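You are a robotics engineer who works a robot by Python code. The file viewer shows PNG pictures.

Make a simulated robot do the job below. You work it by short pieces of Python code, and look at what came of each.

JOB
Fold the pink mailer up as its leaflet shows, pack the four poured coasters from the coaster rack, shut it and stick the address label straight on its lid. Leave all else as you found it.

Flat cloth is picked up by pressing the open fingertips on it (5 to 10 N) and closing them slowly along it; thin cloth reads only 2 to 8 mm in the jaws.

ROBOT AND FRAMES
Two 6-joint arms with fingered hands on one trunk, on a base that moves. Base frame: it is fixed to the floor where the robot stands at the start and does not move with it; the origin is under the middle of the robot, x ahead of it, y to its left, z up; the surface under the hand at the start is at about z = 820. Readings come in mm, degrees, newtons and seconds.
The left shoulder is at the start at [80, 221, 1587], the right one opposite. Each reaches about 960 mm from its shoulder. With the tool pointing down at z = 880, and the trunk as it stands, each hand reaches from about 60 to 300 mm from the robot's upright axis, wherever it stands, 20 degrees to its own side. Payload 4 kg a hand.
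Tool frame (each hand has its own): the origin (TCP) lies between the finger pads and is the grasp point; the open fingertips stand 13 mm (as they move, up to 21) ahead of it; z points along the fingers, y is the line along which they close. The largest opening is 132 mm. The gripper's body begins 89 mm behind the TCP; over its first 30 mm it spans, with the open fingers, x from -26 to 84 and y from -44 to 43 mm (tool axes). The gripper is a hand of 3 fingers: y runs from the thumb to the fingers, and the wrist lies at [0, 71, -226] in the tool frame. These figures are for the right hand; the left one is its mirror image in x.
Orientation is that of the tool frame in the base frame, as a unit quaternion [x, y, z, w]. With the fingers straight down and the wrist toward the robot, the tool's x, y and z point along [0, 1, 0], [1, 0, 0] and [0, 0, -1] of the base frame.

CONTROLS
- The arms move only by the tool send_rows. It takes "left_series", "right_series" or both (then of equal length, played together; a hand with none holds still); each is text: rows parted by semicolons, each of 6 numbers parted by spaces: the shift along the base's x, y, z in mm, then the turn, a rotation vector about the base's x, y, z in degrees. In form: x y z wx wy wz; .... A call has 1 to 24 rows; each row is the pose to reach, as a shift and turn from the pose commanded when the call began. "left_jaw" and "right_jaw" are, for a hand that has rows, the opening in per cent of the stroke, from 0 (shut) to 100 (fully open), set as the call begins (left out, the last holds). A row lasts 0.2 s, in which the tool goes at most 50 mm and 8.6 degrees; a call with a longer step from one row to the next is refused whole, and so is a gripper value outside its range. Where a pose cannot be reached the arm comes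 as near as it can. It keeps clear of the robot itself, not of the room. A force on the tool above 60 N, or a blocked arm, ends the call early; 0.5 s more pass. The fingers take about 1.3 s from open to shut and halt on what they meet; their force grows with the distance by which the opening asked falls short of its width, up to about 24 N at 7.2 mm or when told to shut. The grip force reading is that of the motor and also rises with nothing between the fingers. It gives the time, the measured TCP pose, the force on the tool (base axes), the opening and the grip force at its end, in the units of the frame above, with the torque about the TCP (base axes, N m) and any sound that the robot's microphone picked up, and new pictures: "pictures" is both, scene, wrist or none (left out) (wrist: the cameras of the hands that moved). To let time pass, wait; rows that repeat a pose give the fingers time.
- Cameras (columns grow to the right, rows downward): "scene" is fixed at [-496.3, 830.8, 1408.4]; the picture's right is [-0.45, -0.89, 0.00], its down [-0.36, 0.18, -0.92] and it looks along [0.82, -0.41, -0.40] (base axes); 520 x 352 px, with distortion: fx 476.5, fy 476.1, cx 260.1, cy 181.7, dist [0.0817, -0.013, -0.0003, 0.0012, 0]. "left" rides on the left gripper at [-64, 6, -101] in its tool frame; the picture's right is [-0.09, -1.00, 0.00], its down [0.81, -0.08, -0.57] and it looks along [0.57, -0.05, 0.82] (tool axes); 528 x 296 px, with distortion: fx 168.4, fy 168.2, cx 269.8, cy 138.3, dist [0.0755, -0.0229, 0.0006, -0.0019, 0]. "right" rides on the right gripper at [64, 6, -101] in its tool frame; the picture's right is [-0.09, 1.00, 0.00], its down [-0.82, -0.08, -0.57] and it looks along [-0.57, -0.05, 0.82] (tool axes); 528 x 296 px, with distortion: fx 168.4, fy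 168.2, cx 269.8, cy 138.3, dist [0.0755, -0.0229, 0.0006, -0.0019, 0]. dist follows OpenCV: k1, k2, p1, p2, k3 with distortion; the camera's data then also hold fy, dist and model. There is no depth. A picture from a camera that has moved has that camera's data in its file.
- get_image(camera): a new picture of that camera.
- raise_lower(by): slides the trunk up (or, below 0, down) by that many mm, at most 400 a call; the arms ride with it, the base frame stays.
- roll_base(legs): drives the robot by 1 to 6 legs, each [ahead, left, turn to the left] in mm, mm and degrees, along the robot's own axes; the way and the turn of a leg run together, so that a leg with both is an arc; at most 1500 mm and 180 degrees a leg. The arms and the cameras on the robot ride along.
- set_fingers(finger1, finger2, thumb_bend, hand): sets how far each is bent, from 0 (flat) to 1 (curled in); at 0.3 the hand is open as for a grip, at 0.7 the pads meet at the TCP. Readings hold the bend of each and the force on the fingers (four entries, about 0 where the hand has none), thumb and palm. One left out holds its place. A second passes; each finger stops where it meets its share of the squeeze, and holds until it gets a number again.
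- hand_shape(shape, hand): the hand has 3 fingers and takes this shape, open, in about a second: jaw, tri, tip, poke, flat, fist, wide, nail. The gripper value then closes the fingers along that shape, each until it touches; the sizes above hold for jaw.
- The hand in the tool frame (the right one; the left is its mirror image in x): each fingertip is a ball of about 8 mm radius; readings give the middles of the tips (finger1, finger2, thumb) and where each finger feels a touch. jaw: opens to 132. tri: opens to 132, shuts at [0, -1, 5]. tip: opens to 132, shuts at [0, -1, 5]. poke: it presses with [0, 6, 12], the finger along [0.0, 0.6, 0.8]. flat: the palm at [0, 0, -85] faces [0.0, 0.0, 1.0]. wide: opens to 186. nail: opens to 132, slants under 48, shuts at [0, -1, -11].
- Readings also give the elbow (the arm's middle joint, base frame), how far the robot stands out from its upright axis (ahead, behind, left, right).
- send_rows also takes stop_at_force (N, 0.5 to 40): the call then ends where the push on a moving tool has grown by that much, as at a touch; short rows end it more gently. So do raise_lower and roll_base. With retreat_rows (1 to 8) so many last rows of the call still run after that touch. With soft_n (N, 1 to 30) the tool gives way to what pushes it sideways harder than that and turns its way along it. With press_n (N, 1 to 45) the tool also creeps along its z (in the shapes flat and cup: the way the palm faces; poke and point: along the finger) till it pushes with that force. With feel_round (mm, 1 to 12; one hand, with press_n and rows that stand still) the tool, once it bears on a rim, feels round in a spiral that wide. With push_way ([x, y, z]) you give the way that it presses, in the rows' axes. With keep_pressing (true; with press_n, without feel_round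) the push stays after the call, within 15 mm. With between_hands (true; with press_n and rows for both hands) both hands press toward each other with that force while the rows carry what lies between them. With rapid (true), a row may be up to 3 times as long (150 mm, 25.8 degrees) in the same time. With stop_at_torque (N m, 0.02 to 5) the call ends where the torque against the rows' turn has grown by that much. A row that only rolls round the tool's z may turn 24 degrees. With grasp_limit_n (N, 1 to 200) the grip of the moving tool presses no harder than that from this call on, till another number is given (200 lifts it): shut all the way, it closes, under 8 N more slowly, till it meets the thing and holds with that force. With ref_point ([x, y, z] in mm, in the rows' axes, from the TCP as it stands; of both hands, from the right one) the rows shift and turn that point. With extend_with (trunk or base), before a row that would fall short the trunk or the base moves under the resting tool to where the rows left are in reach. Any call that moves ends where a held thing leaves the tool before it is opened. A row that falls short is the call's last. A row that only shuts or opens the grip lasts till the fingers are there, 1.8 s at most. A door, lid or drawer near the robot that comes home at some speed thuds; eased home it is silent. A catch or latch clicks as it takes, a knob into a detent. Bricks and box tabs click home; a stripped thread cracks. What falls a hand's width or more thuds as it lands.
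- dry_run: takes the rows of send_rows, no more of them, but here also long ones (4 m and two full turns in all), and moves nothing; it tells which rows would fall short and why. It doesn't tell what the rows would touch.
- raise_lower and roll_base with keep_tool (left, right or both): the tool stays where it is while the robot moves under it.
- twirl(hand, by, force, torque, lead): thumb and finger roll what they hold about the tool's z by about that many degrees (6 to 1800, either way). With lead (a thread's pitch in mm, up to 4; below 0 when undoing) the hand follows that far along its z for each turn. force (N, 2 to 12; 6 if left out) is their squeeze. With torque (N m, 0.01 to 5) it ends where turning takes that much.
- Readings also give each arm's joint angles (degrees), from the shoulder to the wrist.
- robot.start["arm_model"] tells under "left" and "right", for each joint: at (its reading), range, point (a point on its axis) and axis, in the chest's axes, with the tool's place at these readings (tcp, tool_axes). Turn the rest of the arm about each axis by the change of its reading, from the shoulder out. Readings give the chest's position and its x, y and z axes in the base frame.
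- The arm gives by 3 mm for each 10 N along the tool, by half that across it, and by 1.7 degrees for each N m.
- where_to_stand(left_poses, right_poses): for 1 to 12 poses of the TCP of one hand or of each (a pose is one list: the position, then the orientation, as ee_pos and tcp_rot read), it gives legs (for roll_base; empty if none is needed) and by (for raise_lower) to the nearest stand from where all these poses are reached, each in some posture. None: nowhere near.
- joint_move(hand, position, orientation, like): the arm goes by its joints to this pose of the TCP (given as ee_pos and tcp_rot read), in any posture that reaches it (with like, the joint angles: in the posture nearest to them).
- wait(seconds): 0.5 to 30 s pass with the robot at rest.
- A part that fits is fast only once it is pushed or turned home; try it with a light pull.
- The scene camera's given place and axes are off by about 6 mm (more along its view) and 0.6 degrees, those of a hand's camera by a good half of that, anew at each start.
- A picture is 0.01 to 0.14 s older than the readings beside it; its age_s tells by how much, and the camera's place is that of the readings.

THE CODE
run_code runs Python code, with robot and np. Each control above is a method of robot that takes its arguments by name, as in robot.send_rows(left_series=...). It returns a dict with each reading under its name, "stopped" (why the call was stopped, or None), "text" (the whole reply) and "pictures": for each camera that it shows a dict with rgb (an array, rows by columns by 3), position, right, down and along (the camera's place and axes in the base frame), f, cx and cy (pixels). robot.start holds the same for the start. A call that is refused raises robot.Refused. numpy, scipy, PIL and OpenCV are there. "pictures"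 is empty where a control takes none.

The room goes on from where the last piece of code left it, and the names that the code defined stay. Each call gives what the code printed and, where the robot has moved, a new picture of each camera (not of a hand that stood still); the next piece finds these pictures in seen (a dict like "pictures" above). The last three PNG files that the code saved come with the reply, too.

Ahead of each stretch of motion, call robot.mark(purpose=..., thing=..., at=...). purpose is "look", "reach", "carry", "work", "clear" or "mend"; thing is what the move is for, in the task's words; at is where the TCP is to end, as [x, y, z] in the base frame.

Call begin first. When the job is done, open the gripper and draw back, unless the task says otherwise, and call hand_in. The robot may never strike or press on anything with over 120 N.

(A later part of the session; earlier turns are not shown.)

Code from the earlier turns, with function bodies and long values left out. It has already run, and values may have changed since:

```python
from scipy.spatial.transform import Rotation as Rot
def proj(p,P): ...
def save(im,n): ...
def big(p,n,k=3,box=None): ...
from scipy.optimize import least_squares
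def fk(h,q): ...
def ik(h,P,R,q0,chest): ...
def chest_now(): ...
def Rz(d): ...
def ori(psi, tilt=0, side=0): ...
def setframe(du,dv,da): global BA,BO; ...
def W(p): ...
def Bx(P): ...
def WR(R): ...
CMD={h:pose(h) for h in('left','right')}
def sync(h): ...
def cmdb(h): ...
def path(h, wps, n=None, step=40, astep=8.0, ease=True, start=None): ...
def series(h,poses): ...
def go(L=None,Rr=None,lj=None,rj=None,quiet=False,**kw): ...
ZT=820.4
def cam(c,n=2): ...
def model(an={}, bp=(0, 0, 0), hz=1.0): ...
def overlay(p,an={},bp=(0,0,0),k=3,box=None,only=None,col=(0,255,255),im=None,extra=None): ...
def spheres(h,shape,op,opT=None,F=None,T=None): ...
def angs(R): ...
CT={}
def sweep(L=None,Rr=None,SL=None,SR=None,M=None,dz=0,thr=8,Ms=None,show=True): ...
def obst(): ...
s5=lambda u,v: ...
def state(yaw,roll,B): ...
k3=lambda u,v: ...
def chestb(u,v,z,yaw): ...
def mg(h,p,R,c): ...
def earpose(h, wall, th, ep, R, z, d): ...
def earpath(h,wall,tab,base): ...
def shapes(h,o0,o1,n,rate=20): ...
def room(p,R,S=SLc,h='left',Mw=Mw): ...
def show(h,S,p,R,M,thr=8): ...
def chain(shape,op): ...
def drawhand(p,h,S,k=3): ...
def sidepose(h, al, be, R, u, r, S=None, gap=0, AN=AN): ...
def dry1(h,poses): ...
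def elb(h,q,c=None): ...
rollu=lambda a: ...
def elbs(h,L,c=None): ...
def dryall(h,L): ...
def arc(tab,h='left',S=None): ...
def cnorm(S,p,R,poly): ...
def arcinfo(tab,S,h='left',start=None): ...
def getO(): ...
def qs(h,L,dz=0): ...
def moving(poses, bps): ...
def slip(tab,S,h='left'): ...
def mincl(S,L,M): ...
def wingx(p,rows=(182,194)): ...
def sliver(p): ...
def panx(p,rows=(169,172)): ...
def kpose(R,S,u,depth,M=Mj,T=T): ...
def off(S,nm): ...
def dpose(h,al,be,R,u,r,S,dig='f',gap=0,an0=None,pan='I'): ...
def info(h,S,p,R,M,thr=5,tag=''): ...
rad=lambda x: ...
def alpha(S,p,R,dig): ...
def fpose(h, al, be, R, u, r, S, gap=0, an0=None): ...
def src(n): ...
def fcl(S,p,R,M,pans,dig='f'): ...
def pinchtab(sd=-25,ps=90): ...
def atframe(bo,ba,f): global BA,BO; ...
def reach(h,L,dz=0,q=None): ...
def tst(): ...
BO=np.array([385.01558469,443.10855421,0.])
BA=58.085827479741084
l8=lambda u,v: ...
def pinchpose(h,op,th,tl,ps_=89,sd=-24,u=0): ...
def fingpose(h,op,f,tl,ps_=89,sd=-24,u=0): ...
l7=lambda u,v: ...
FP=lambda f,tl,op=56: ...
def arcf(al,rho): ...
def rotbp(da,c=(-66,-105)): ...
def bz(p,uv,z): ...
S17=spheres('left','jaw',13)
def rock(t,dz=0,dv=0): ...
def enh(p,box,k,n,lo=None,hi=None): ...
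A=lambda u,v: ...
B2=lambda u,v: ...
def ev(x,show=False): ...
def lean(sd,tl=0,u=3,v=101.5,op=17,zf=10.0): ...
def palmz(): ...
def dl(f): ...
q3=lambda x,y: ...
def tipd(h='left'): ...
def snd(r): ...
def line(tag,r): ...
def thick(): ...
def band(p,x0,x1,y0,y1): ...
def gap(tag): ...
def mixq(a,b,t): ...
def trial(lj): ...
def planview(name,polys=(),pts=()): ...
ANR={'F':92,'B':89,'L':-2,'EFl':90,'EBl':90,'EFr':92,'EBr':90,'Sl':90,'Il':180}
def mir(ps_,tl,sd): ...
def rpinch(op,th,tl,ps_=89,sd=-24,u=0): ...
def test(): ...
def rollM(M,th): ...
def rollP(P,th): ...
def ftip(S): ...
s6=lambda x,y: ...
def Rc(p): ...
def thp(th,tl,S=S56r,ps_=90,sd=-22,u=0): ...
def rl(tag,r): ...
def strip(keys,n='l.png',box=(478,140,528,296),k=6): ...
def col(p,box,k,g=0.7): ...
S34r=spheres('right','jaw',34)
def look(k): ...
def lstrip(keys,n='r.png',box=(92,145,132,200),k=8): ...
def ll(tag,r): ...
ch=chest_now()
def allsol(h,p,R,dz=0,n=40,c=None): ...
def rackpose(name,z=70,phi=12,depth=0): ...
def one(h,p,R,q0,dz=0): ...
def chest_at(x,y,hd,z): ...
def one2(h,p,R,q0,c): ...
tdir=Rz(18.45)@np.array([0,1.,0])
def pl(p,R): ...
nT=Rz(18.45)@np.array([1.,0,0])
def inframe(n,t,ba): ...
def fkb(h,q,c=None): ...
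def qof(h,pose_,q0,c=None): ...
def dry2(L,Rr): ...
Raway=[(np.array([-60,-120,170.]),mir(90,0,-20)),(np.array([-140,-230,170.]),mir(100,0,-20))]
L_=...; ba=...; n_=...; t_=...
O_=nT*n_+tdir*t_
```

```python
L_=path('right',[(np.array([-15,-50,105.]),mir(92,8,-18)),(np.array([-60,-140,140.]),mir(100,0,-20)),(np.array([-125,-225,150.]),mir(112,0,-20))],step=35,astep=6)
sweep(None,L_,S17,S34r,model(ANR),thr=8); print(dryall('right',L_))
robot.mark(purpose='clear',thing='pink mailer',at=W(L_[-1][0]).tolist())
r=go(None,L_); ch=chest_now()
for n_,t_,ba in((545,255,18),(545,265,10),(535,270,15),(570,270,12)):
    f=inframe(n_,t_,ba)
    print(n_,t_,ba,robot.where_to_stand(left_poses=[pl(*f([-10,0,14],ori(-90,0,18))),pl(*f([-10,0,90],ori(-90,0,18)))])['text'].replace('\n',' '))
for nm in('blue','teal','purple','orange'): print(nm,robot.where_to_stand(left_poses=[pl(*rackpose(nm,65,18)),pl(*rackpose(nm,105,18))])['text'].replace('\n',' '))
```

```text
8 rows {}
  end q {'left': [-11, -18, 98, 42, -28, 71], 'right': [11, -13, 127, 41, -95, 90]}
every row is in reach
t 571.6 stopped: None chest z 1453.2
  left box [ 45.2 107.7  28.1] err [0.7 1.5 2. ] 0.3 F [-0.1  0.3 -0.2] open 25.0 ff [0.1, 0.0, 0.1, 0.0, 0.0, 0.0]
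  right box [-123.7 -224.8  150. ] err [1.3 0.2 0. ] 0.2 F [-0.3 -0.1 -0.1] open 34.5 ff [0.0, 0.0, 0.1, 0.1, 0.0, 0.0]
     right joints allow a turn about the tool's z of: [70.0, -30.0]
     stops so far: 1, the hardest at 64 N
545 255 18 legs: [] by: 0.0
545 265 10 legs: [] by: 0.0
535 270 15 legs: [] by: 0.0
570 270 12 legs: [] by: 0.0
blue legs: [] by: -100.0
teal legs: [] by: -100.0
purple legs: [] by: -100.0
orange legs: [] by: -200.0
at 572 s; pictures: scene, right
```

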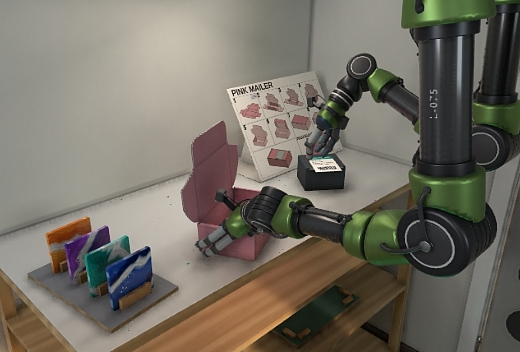

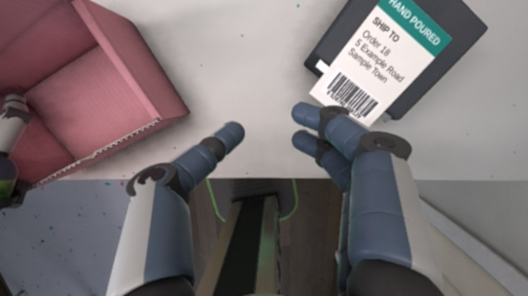

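```python
for nm in('blue','orange'):
  for phi in(10,18,26,35):
    p,R=rackpose(nm,65,phi)
    L_=[(np.array([60,170,150.]),ori(85,0,-50)),(p+[0,0,60],R),(p,R)]
    print(nm,phi,[one('left',*x,[30,10,70,70,-80,0]) for x in L_[1:]]); print('     ',dry1('left',L_)[0][:300])
```

```text
blue 10 [([47, -7, 88, 82, -90, -3], 25, [70, 214]), ([47, -4, 73, 82, -88, -13], 26, [86, 231])]
      every row is in reach
blue 18 [([46, -7, 93, 76, -90, 8], 24, [68, 212]), ([46, -5, 80, 76, -88, -2], 27, [80, 224])]
      every row is in reach
blue 26 [([44, -7, 98, 70, -91, 18], 23, [71, 215]), ([44, -5, 86, 70, -88, 8], 27, [79, 223])]
      every row is in reach
blue 35 [([42, -5, 101, 64, -94, 29], 20, [79, 222]), ([42, -4, 90, 64, -90, 20], 25, [83, 226])]
      every row is in reach
orange 10 [([29, 18, 57, 87, -72, -7], 43, [209, 292]), ([29, 26, 32, 92, -71, -24], 30, [251, 316])]
      every row is in reach
orange 18 [([28, 17, 63, 78, -72, 6], 43, [206, 289]), ([28, 22, 45, 83, -70, -8], 42, [233, 304])]
      every row is in reach
orange 26 [([27, 18, 68, 71, -74, 18], 41, [210, 289]), ([27, 21, 52, 75, -70, 6], 44, [229, 299])]
      every row is in reach
orange 35 [([26, 20, 70, 63, -77, 30], 37, [221, 292]), ([26, 22, 56, 66, -72, 20], 42, [235, 298])]
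      every row is in reach
at 572 s; pictures: scene
```

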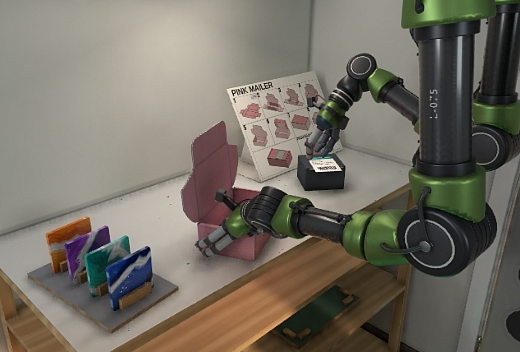

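```python
f=inframe(550,256,15)
pc,Rc_=cmdb('left'); pg=np.array([44.5,103.5,26.5]); Rg_=Rc_
pe,Re=f(pg,Rg_); print(np.round(pe,1),angs(Re))
# rigid turn: interpolate box centre and yaw
c1=f([0,0,0],np.eye(3))[0]; da=15-BA
LT=[(c1*t+Rz(da*t)@pg,Rz(da*t)@Rg_) for t in np.linspace(0,1,11)[1:]]
print(qs('left',LT[::3])); print(dryall('left',LT))
qa=qof('left',rackpose('blue',112,18),[47,-5,77,81,-88,-10]); qb=qof('left',f([-10,0,100],ori(-90,0,18)),[-35,20,49,-32,-95,-31])
L_=[(np.array([60,170,150.]),ori(85,0,-50)),fkb('left',qa)]
for t,P in zip(np.linspace(0,1,9)[1:],[(-60,260,130),(-52,215,140),(-45,170,145),(-40,128,145),(-33,90,142),(-25,55,135),(-16,24,120),(-10,0,100)]):
    L_.append((f(P,np.eye(3))[0],fkb('left',qa+(qb-qa)*t)[1]))
L_.append(f([-10,0,14],ori(-90,0,18)))
for x in L_: print(one('left',*x,qa))
print(dry1('left',L_)[0][:300])
```

```text
[105.8  68.   26.5] [63, -2, -49]
[[-9, -16, 97, 47, -31, 65], [-3, -13, 94, 56, -42, 51], [1, -8, 90, 60, -53, 43], [3, -3, 85, 62, -63, 36]]
every row is in reach
([8, -19, 120, 46, -60, 64], 26, [-13, 207])
([46, -7, 91, 76, -90, 5], 25, [70, 214])
([38, -8, 101, 61, -96, 0], 19, [63, 210])
([30, -7, 107, 47, -103, -9], 12, [69, 216])
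([20, -5, 111, 33, -108, -20], 6, [80, 221])
([10, -3, 113, 17, -112, -32], 3, [94, 223])
([-2, 0, 114, 1, -113, -45], 1, [111, 219])
([-13, 2, 111, -15, -112, -58], 3, [127, 208])
([-24, 4, 106, -30, -107, -67], 7, [136, 193])
([-34, 5, 99, 136, 101, 107], 14, [137, 179])
([-34, 5, 85, 317, -91, -63], -152, [135, 180])
left hand would fall short: row 9, 10, 11 (row 9: joint 6 at its end (1 is at the shoulder); short by 17.0 mm and 143.0 degrees; another posture of the arm reaches the last pose; with extend_with the robot looks for a place from which the rows are in reach)
at 572 s; pictures: scene
```

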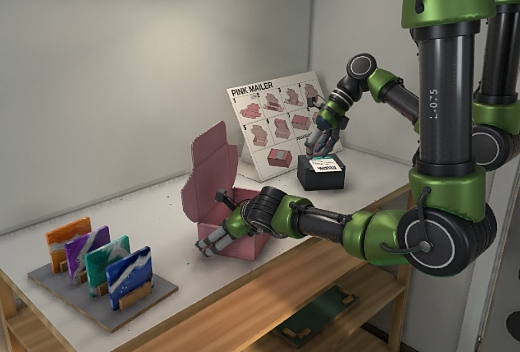

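```python
def series(h,poses):
    P0,Q0=CMD[h]; rows=[]; wp=np.zeros(3)
    for p,R in poses:
        d=W(p)-P0; w=np.degrees(Rot.from_matrix(WR(R)@Q0.T).as_rotvec()); a=np.linalg.norm(w)
        if a>1e-6:
            w2=w*(a-360)/a
            if np.linalg.norm(w2-wp)<np.linalg.norm(w-wp): w=w2
        wp=w; rows.append(' '.join('%.2f'%x for x in np.r_[d,w]))
    return '; '.join(rows)
print(series('left',L_)); print(dry1('left',L_)[0][:300])
```

```text
-32.76 56.90 123.90 1.84 0.55 -6.82; -99.82 192.06 85.92 14.52 -17.85 -20.62; -70.64 138.82 103.90 25.79 -7.57 -39.97; -51.26 97.42 113.90 37.57 1.15 -60.03; -32.85 55.76 118.90 49.55 8.77 -80.36; -17.15 16.49 118.90 61.49 15.89 -100.53; -0.56 -18.40 115.90 73.12 23.24 -120.14; 16.23 -50.14 108.90 84.13 31.71 -138.67; 32.95 -77.75 93.90 94.14 42.43 -155.50; 44.95 -99.38 73.90 102.55 56.66 -169.71; 44.95 -99.38 -12.10 102.55 56.66 -169.71
every row is in reach
at 572 s; pictures: scene
```

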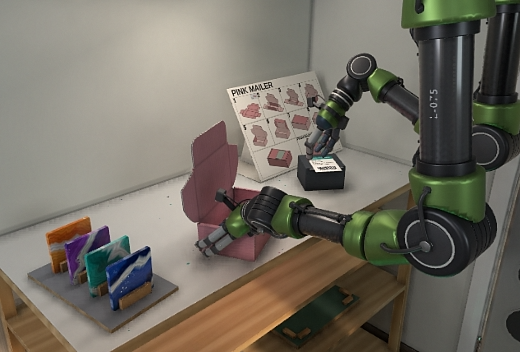

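```python
robot.mark(purpose='carry',thing='pink mailer',at=W(LT[-1][0]).tolist())
r=go([(pg,Rg_)]*3,lj=0,grasp_limit_n=12,quiet=True); ll('grip',r)
r=go(LT,quiet=True); ll('turn',r)
pr_=cam('right',3); pl_=cam('left',3); ps_=cam('scene',3)
setframe(c1[0],c1[1],da); M=model(ANR); MB_={k:M[k] for k in('base','F','B','Sl','Sr','L','T','Wl','Wr')}
save(overlay(pr_,extra=MB_,k=3),'r.png'); save(overlay(pl_,extra=MB_,k=3),'l.png'); save(overlay(ps_,extra=MB_,k=6,box=(160,100,360,290)),'s.png')
```

```text
grip z 27.4 d 22.8 [5.5, 5.0, 0.0, 0.1, 10.5, 0.1] [ 0.7 -0.6 -0.1] th [48.7 89.3 26. ] None []
turn z 27.0 d 20.0 [6.0, 5.2, 0.1, 0.0, 11.1, 0.0] [-1.7  0.1  2.1] th [102.2  57.2  25.1] None []
at 576 s; pictures: scene, left, r.png, l.png, s.png
```

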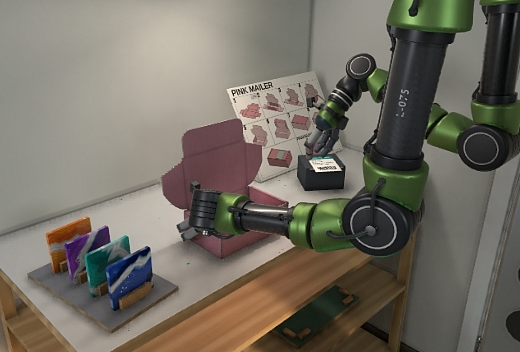

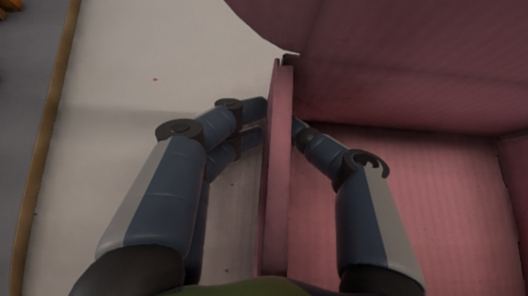

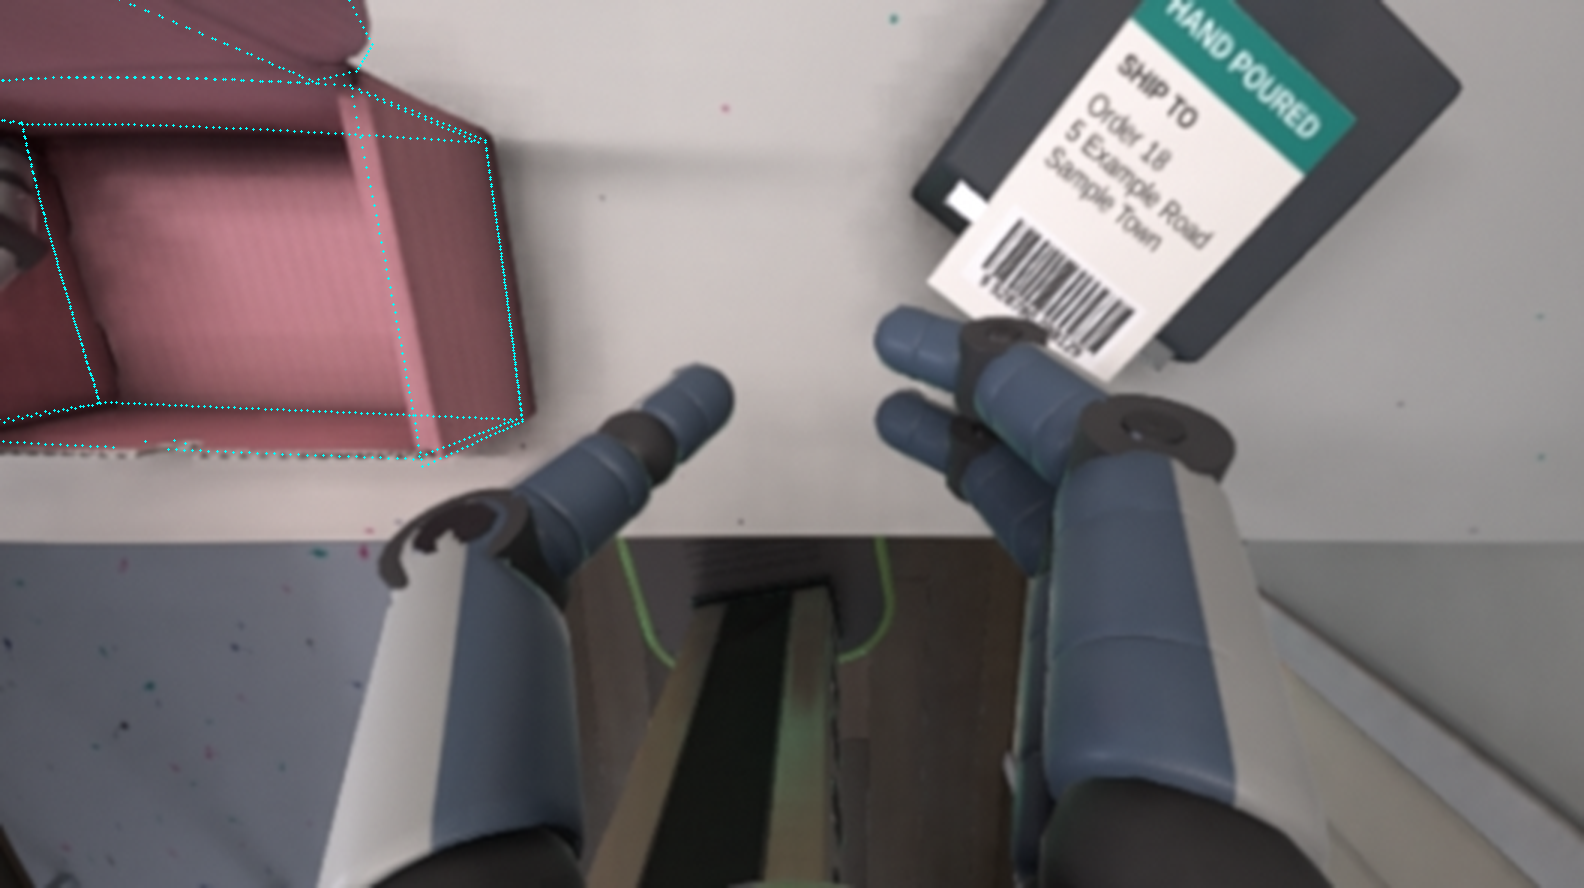

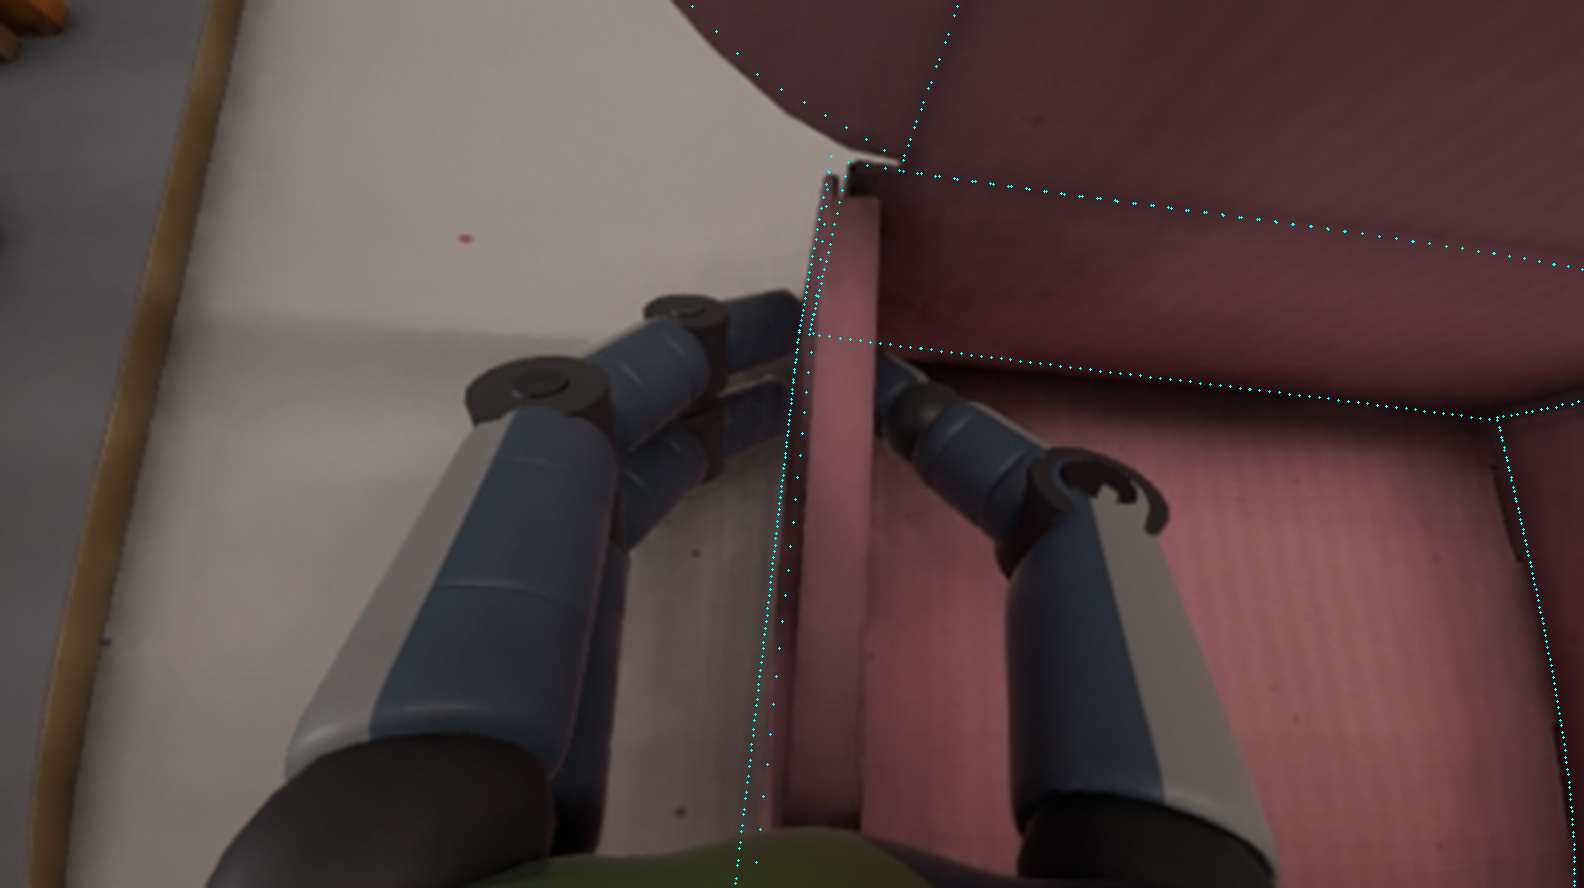

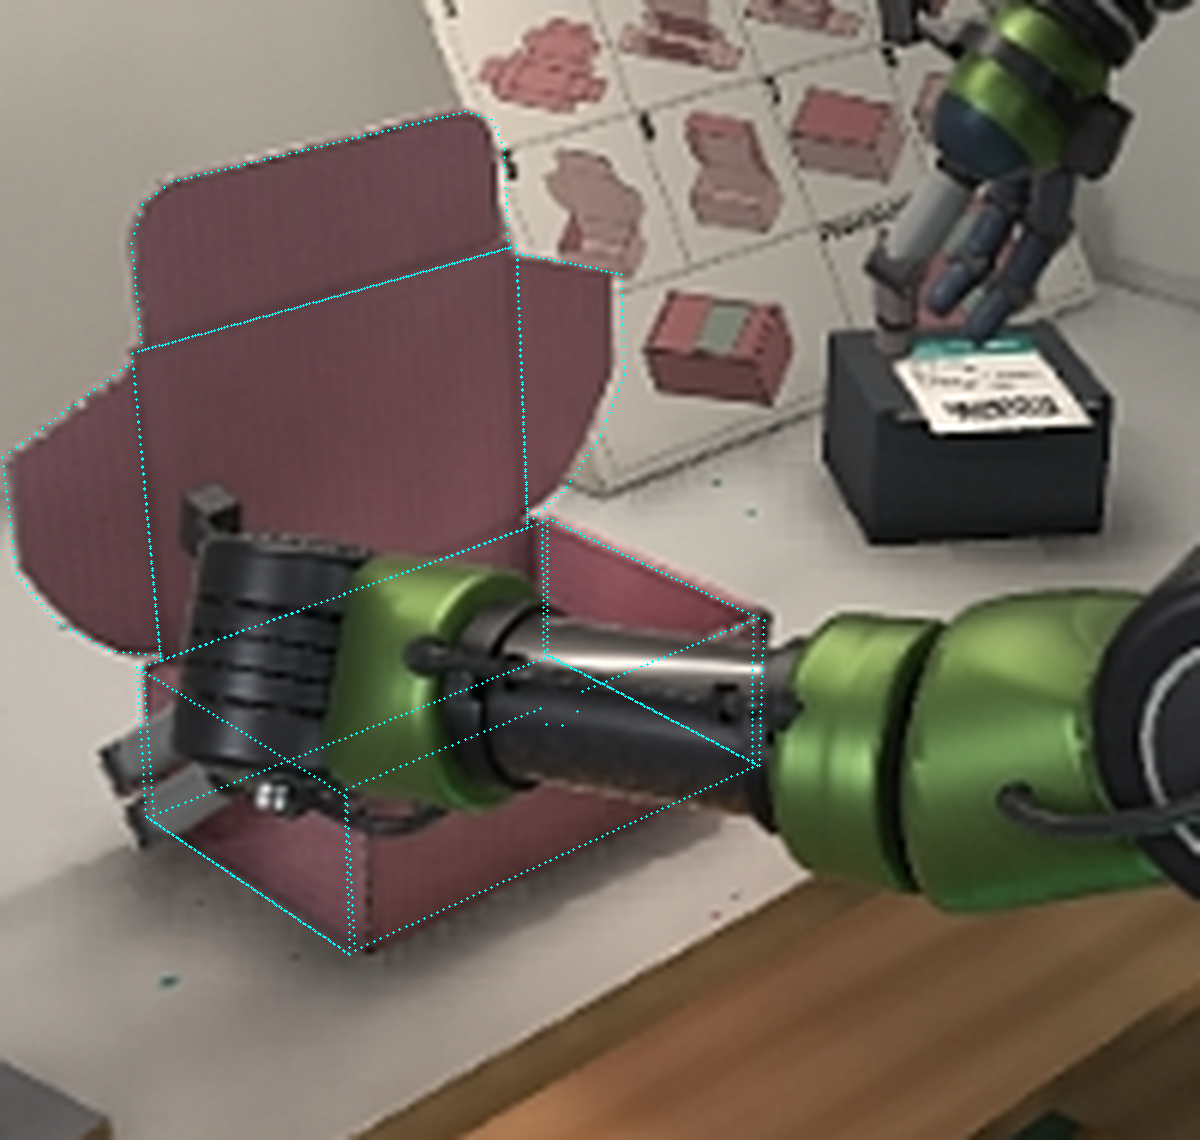

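```python
PHI=16
sync('left'); pc,Rc_=cmdb('left'); print(pc,angs(Rc_))
pb,Rb=rackpose('blue',62,PHI); print(np.round(pb,1),angs(Rb))
pre=pb-Rb[:,2]*62
S118=spheres('left','jaw',118); S30=spheres('left','jaw',32)
wA=[(pc+[-1,0.5,4],Rc_),(np.array([22,105,60.]),ori(91,-2,-50)),(np.array([-5,112,104.]),ori(92,0,-55))]
wB=[(np.array([-70,190,115.]),ori(95,0,-64)),(pre+[-22,-25,14],ori(98,0,-72)),(pre,Rb)]
LA=[wA[0]]*1+path('left',wA[1:],step=22,start=wA[0]); LB=path('left',wB,step=35,astep=6,start=wA[-1])
sweep(LA,None,S30,S34r,M,thr=8); sweep(LB,None,S118,S34r,M,thr=8); print(dryall('left',LA+LB))
```

```text
[ 43.93308829 103.3467535   27.        ] [92, -2, -49]
[-74.4 319.   62. ] [99, 0, -74]
5 rows {'l palm-Sl': (4.6, 0), 'l palm-Pl': (4.3, 0), 'l palm-Il': (4.3, 0)}
  end q {'left': [7, -13, 105, 61, -68, 38], 'right': [10, -13, 127, 41, -95, 90]}
8 rows {'l f2tip-coast': (11.5, 2), 'l f1tip-coast': (16.3, 3), 'l J6': (14.6, 6)}
  end q {'left': [55, -11, 87, 76, -97, -5], 'right': [10, -13, 127, 41, -95, 90]}
every row is in reach
at 576 s; pictures: scene
```

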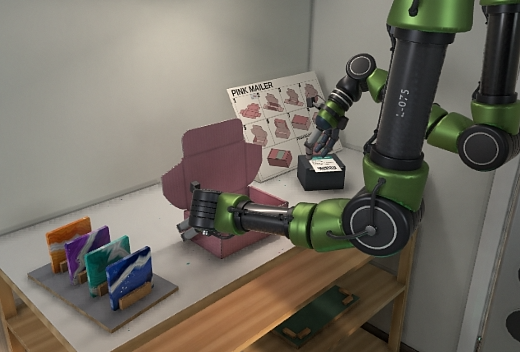

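```python
wB=[(np.array([-75,155,122.]),ori(94,0,-62)),(np.array([-132,235,105.]),ori(97,0,-70)),(pre,Rb)]
LB=path('left',wB,step=35,astep=6,start=wA[-1])
res=sweep(LB,None,S118,S34r,M,thr=8); t=dryall('left',LA+LB); print(t)
if t.startswith('every') and not any(v[0]<12 for k,v in res.items() if 'coast' in k):
    robot.mark(purpose='clear',thing='pink mailer',at=W(LA[-1][0]).tolist())
    r=go(LA,lj=24,quiet=True); print(r['stopped'],snd(r))
    robot.mark(purpose='reach',thing='blue coaster',at=W(pre).tolist())
    r=go(LB,lj=91); print(snd(r))
    pr_=cam('right',3); pl_=cam('left',4); ps_=cam('scene',4)
    save(overlay(pr_,extra=MB_,k=3),'r.png'); big(pl_,'l.png',3); save(overlay(ps_,extra=MB_,k=6,box=(140,100,340,290)),'s.png')
```

```text
8 rows {}
  end q {'left': [55, -11, 87, 76, -97, -5], 'right': [10, -13, 127, 41, -95, 90]}
every row is in reach
None []
t 579.5 stopped: None chest z 1453.2
  left box [-133.5  308.9   79.6] err [-0.2 -0.6  0.5] 0.3 F [-0.5 -0.3 -0.1] open 120.2 ff [0.0, 0.0, 0.0, 0.0, 0.0, 0.0]
  right box [ -14.7 -263.7  149. ] err [ 3.1  0.6 -1. ] 0.2 F [-0.4 -0.2 -0.7] open 34.5 ff [0.1, 0.1, 0.0, 0.0, 0.0, 0.0]
     left joints allow a turn about the tool's z of: [110.0, -140.0]
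     stops so far: 1, the hardest at 64 N
[]
at 579 s; pictures: scene, left, r.png, l.png, s.png
```

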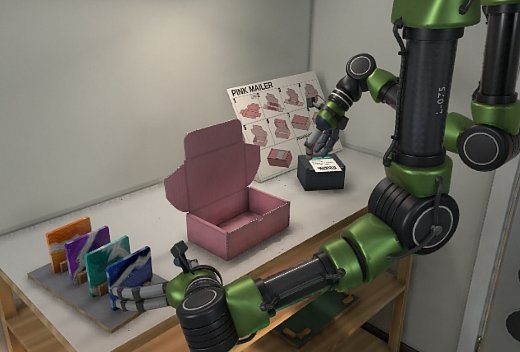

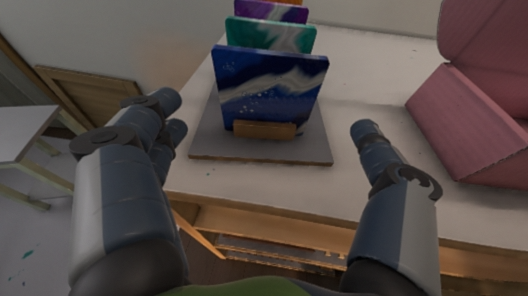

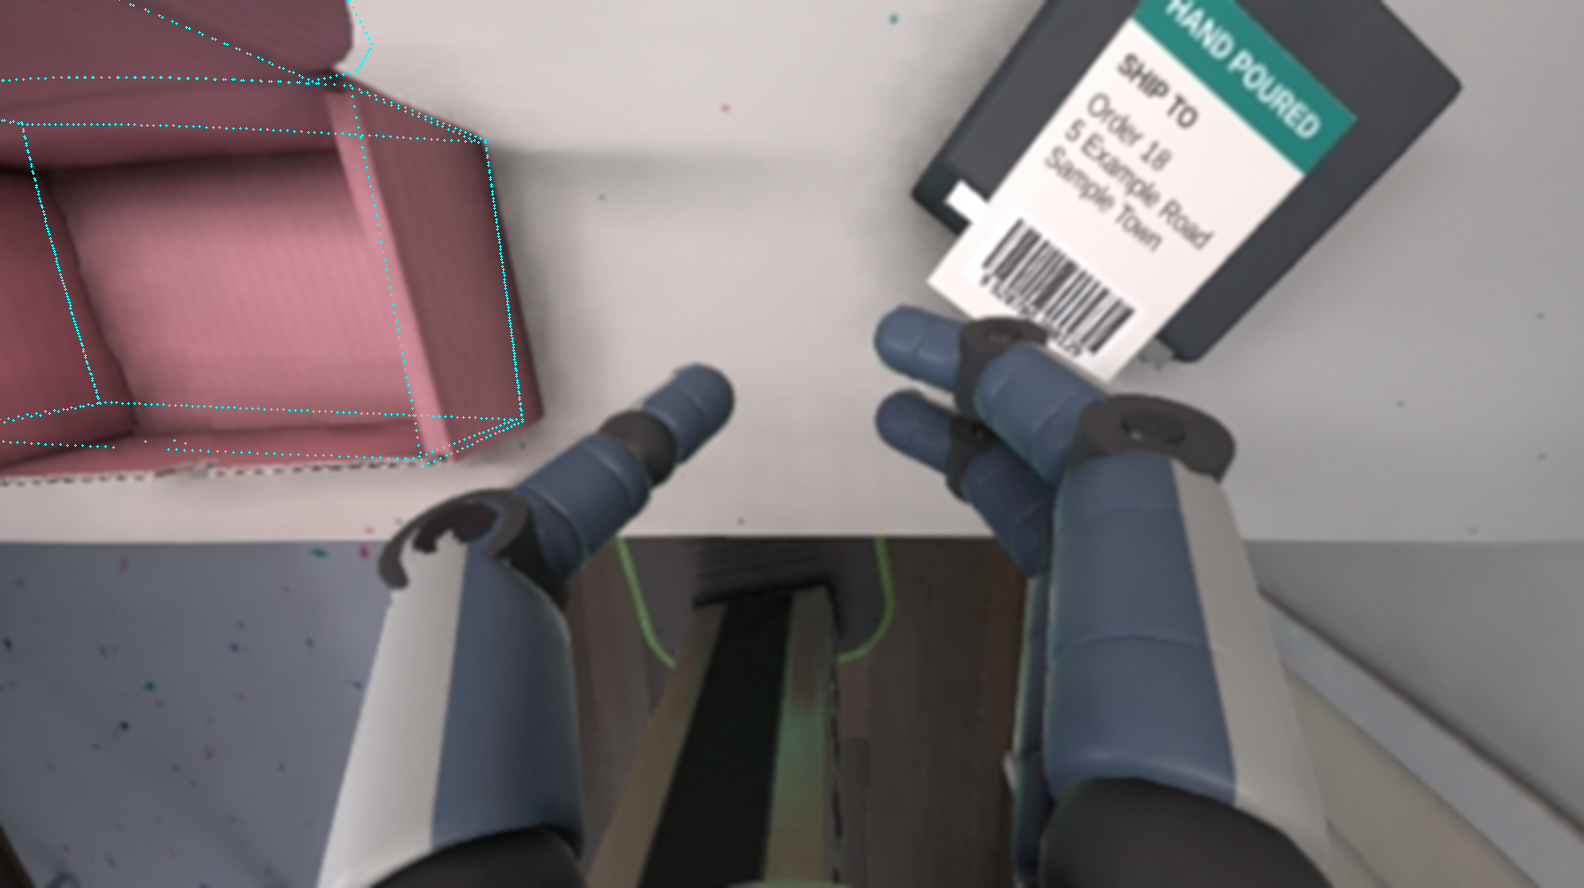

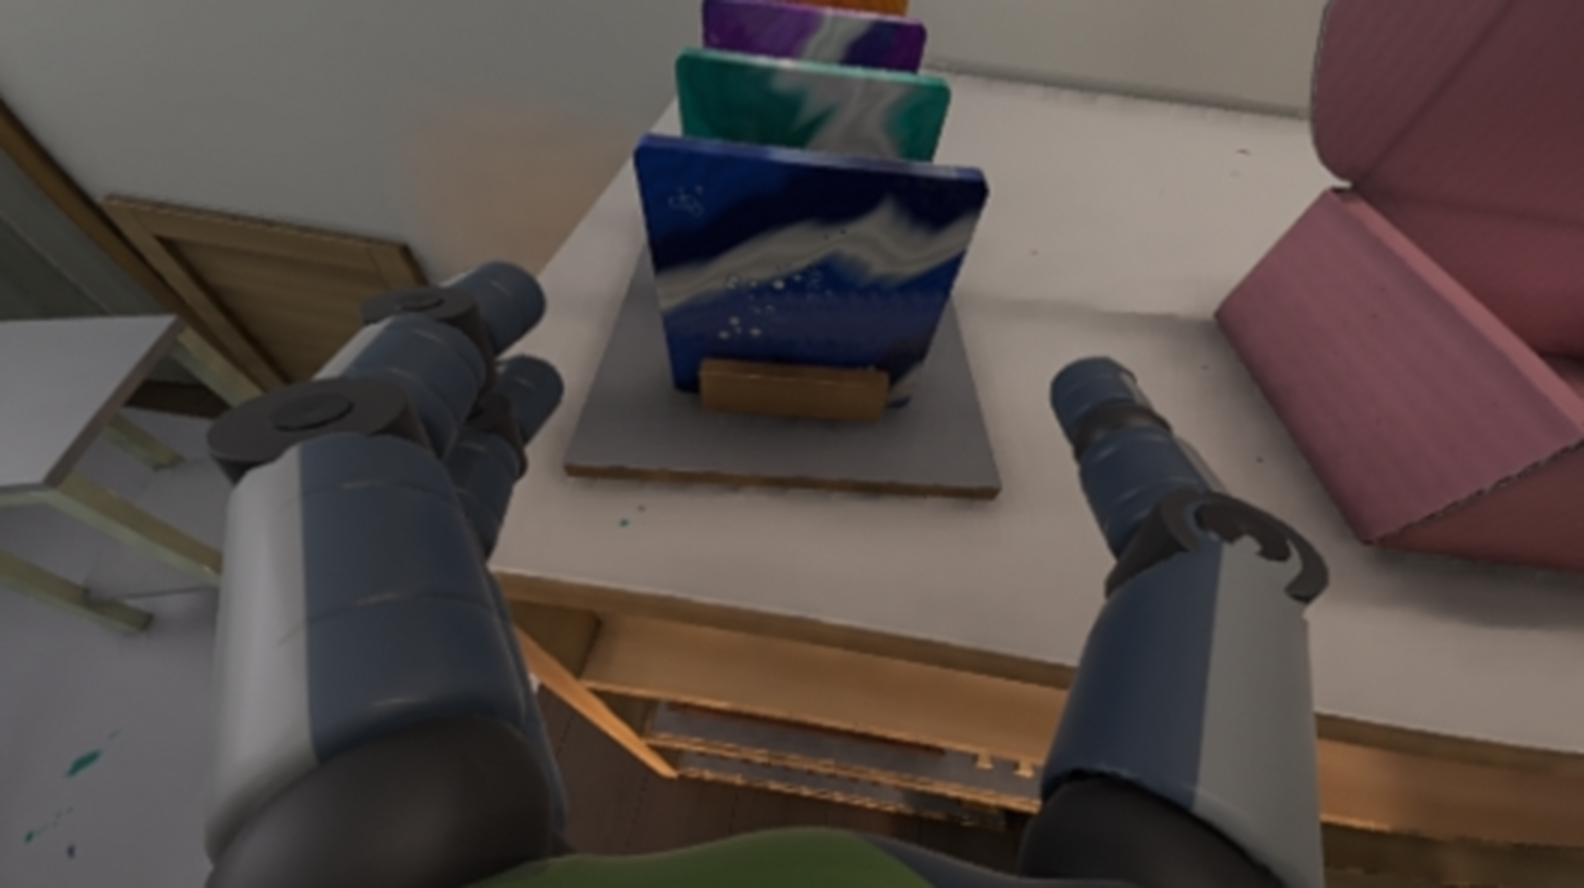

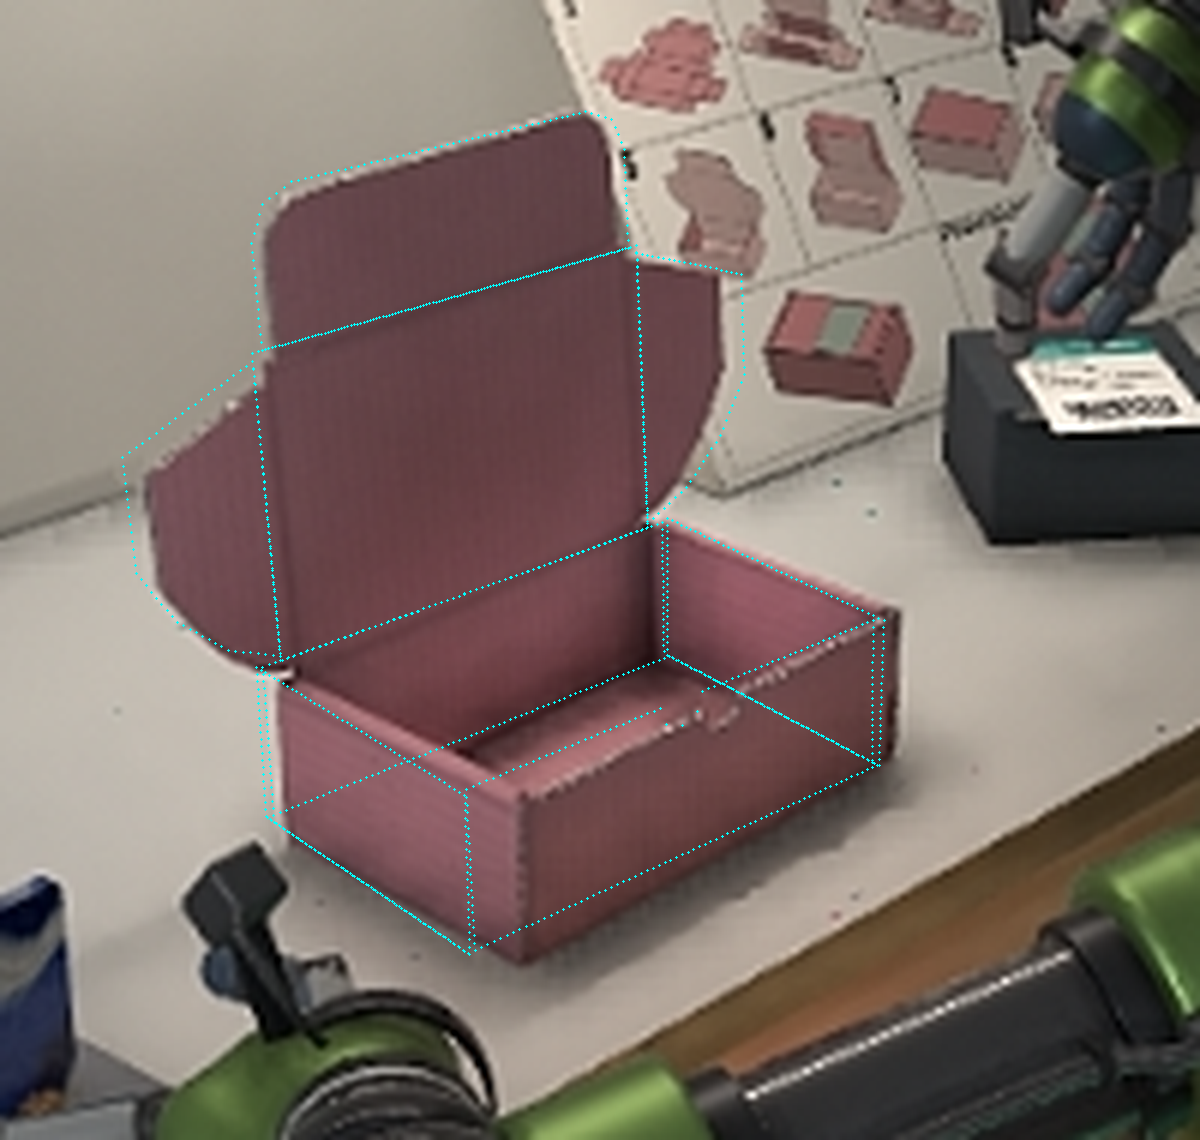

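```python
def sc(x,y,k,o): return np.array([(x+0.5)/k-0.5+o[0],(y+0.5)/k-0.5+o[1]])
def fitbox(obs,apply=True):
    def res(x):
        return np.ravel([proj(p,W(Rz(x[2])@np.array(P,float)+[x[0],x[1],0]))-uv for p,uv,P in obs])
    s=least_squares(res,np.zeros(3),loss='soft_l1'); print('du,dv,da',np.round(s.x,1),'err',np.round(s.fun.reshape(-1,2),1).tolist())
    if apply: setframe(*s.x)
    return s.x
o6=(140,100)
obs=[(ps_,sc(523,963,6,o6),(-66.6,109.5,0.5)),(ps_,sc(287,843,6,o6),(66.6,109.5,0.5)),(ps_,sc(893,757,6,o6),(-66.6,-109.5,0.5)),
     (pr_,q3(543,413),(-66.6,-109.5,0.5)),(pr_,q3(484,141),(66.6,-109.5,0.5)),(pl_,q3(1215,317),(66.6,109.5,0.5)),(pl_,q3(1368,543),(-66.6,109.5,0.5))]
fitbox(obs); print(BO,BA,BO@nT,BO@tdir)
M=model(ANR); MB_={k:M[k] for k in('base','F','B','Sl','Sr','L','T','Wl','Wr')}
save(overlay(ps_,extra=MB_,k=6,box=(140,100,340,290)),'s.png')
big(pl_,'l.png',8,(195,0,345,150)); big(ps_,'s2.png',9,(30,205,170,325))
```

```text
du,dv,da [-8.4 -5.2  5.6] err [[-0.2, 0.2], [0.5, -0.8], [0.1, -0.5], [0.8, 0.8], [0.0, -1.1], [0.1, -0.0], [-1.7, 1.2]]
[433.98124657 409.71665632   0.        ] 20.574536489804867 541.3405797527562 251.31223120405005
at 579 s; pictures: s.png, l.png, s2.png
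```

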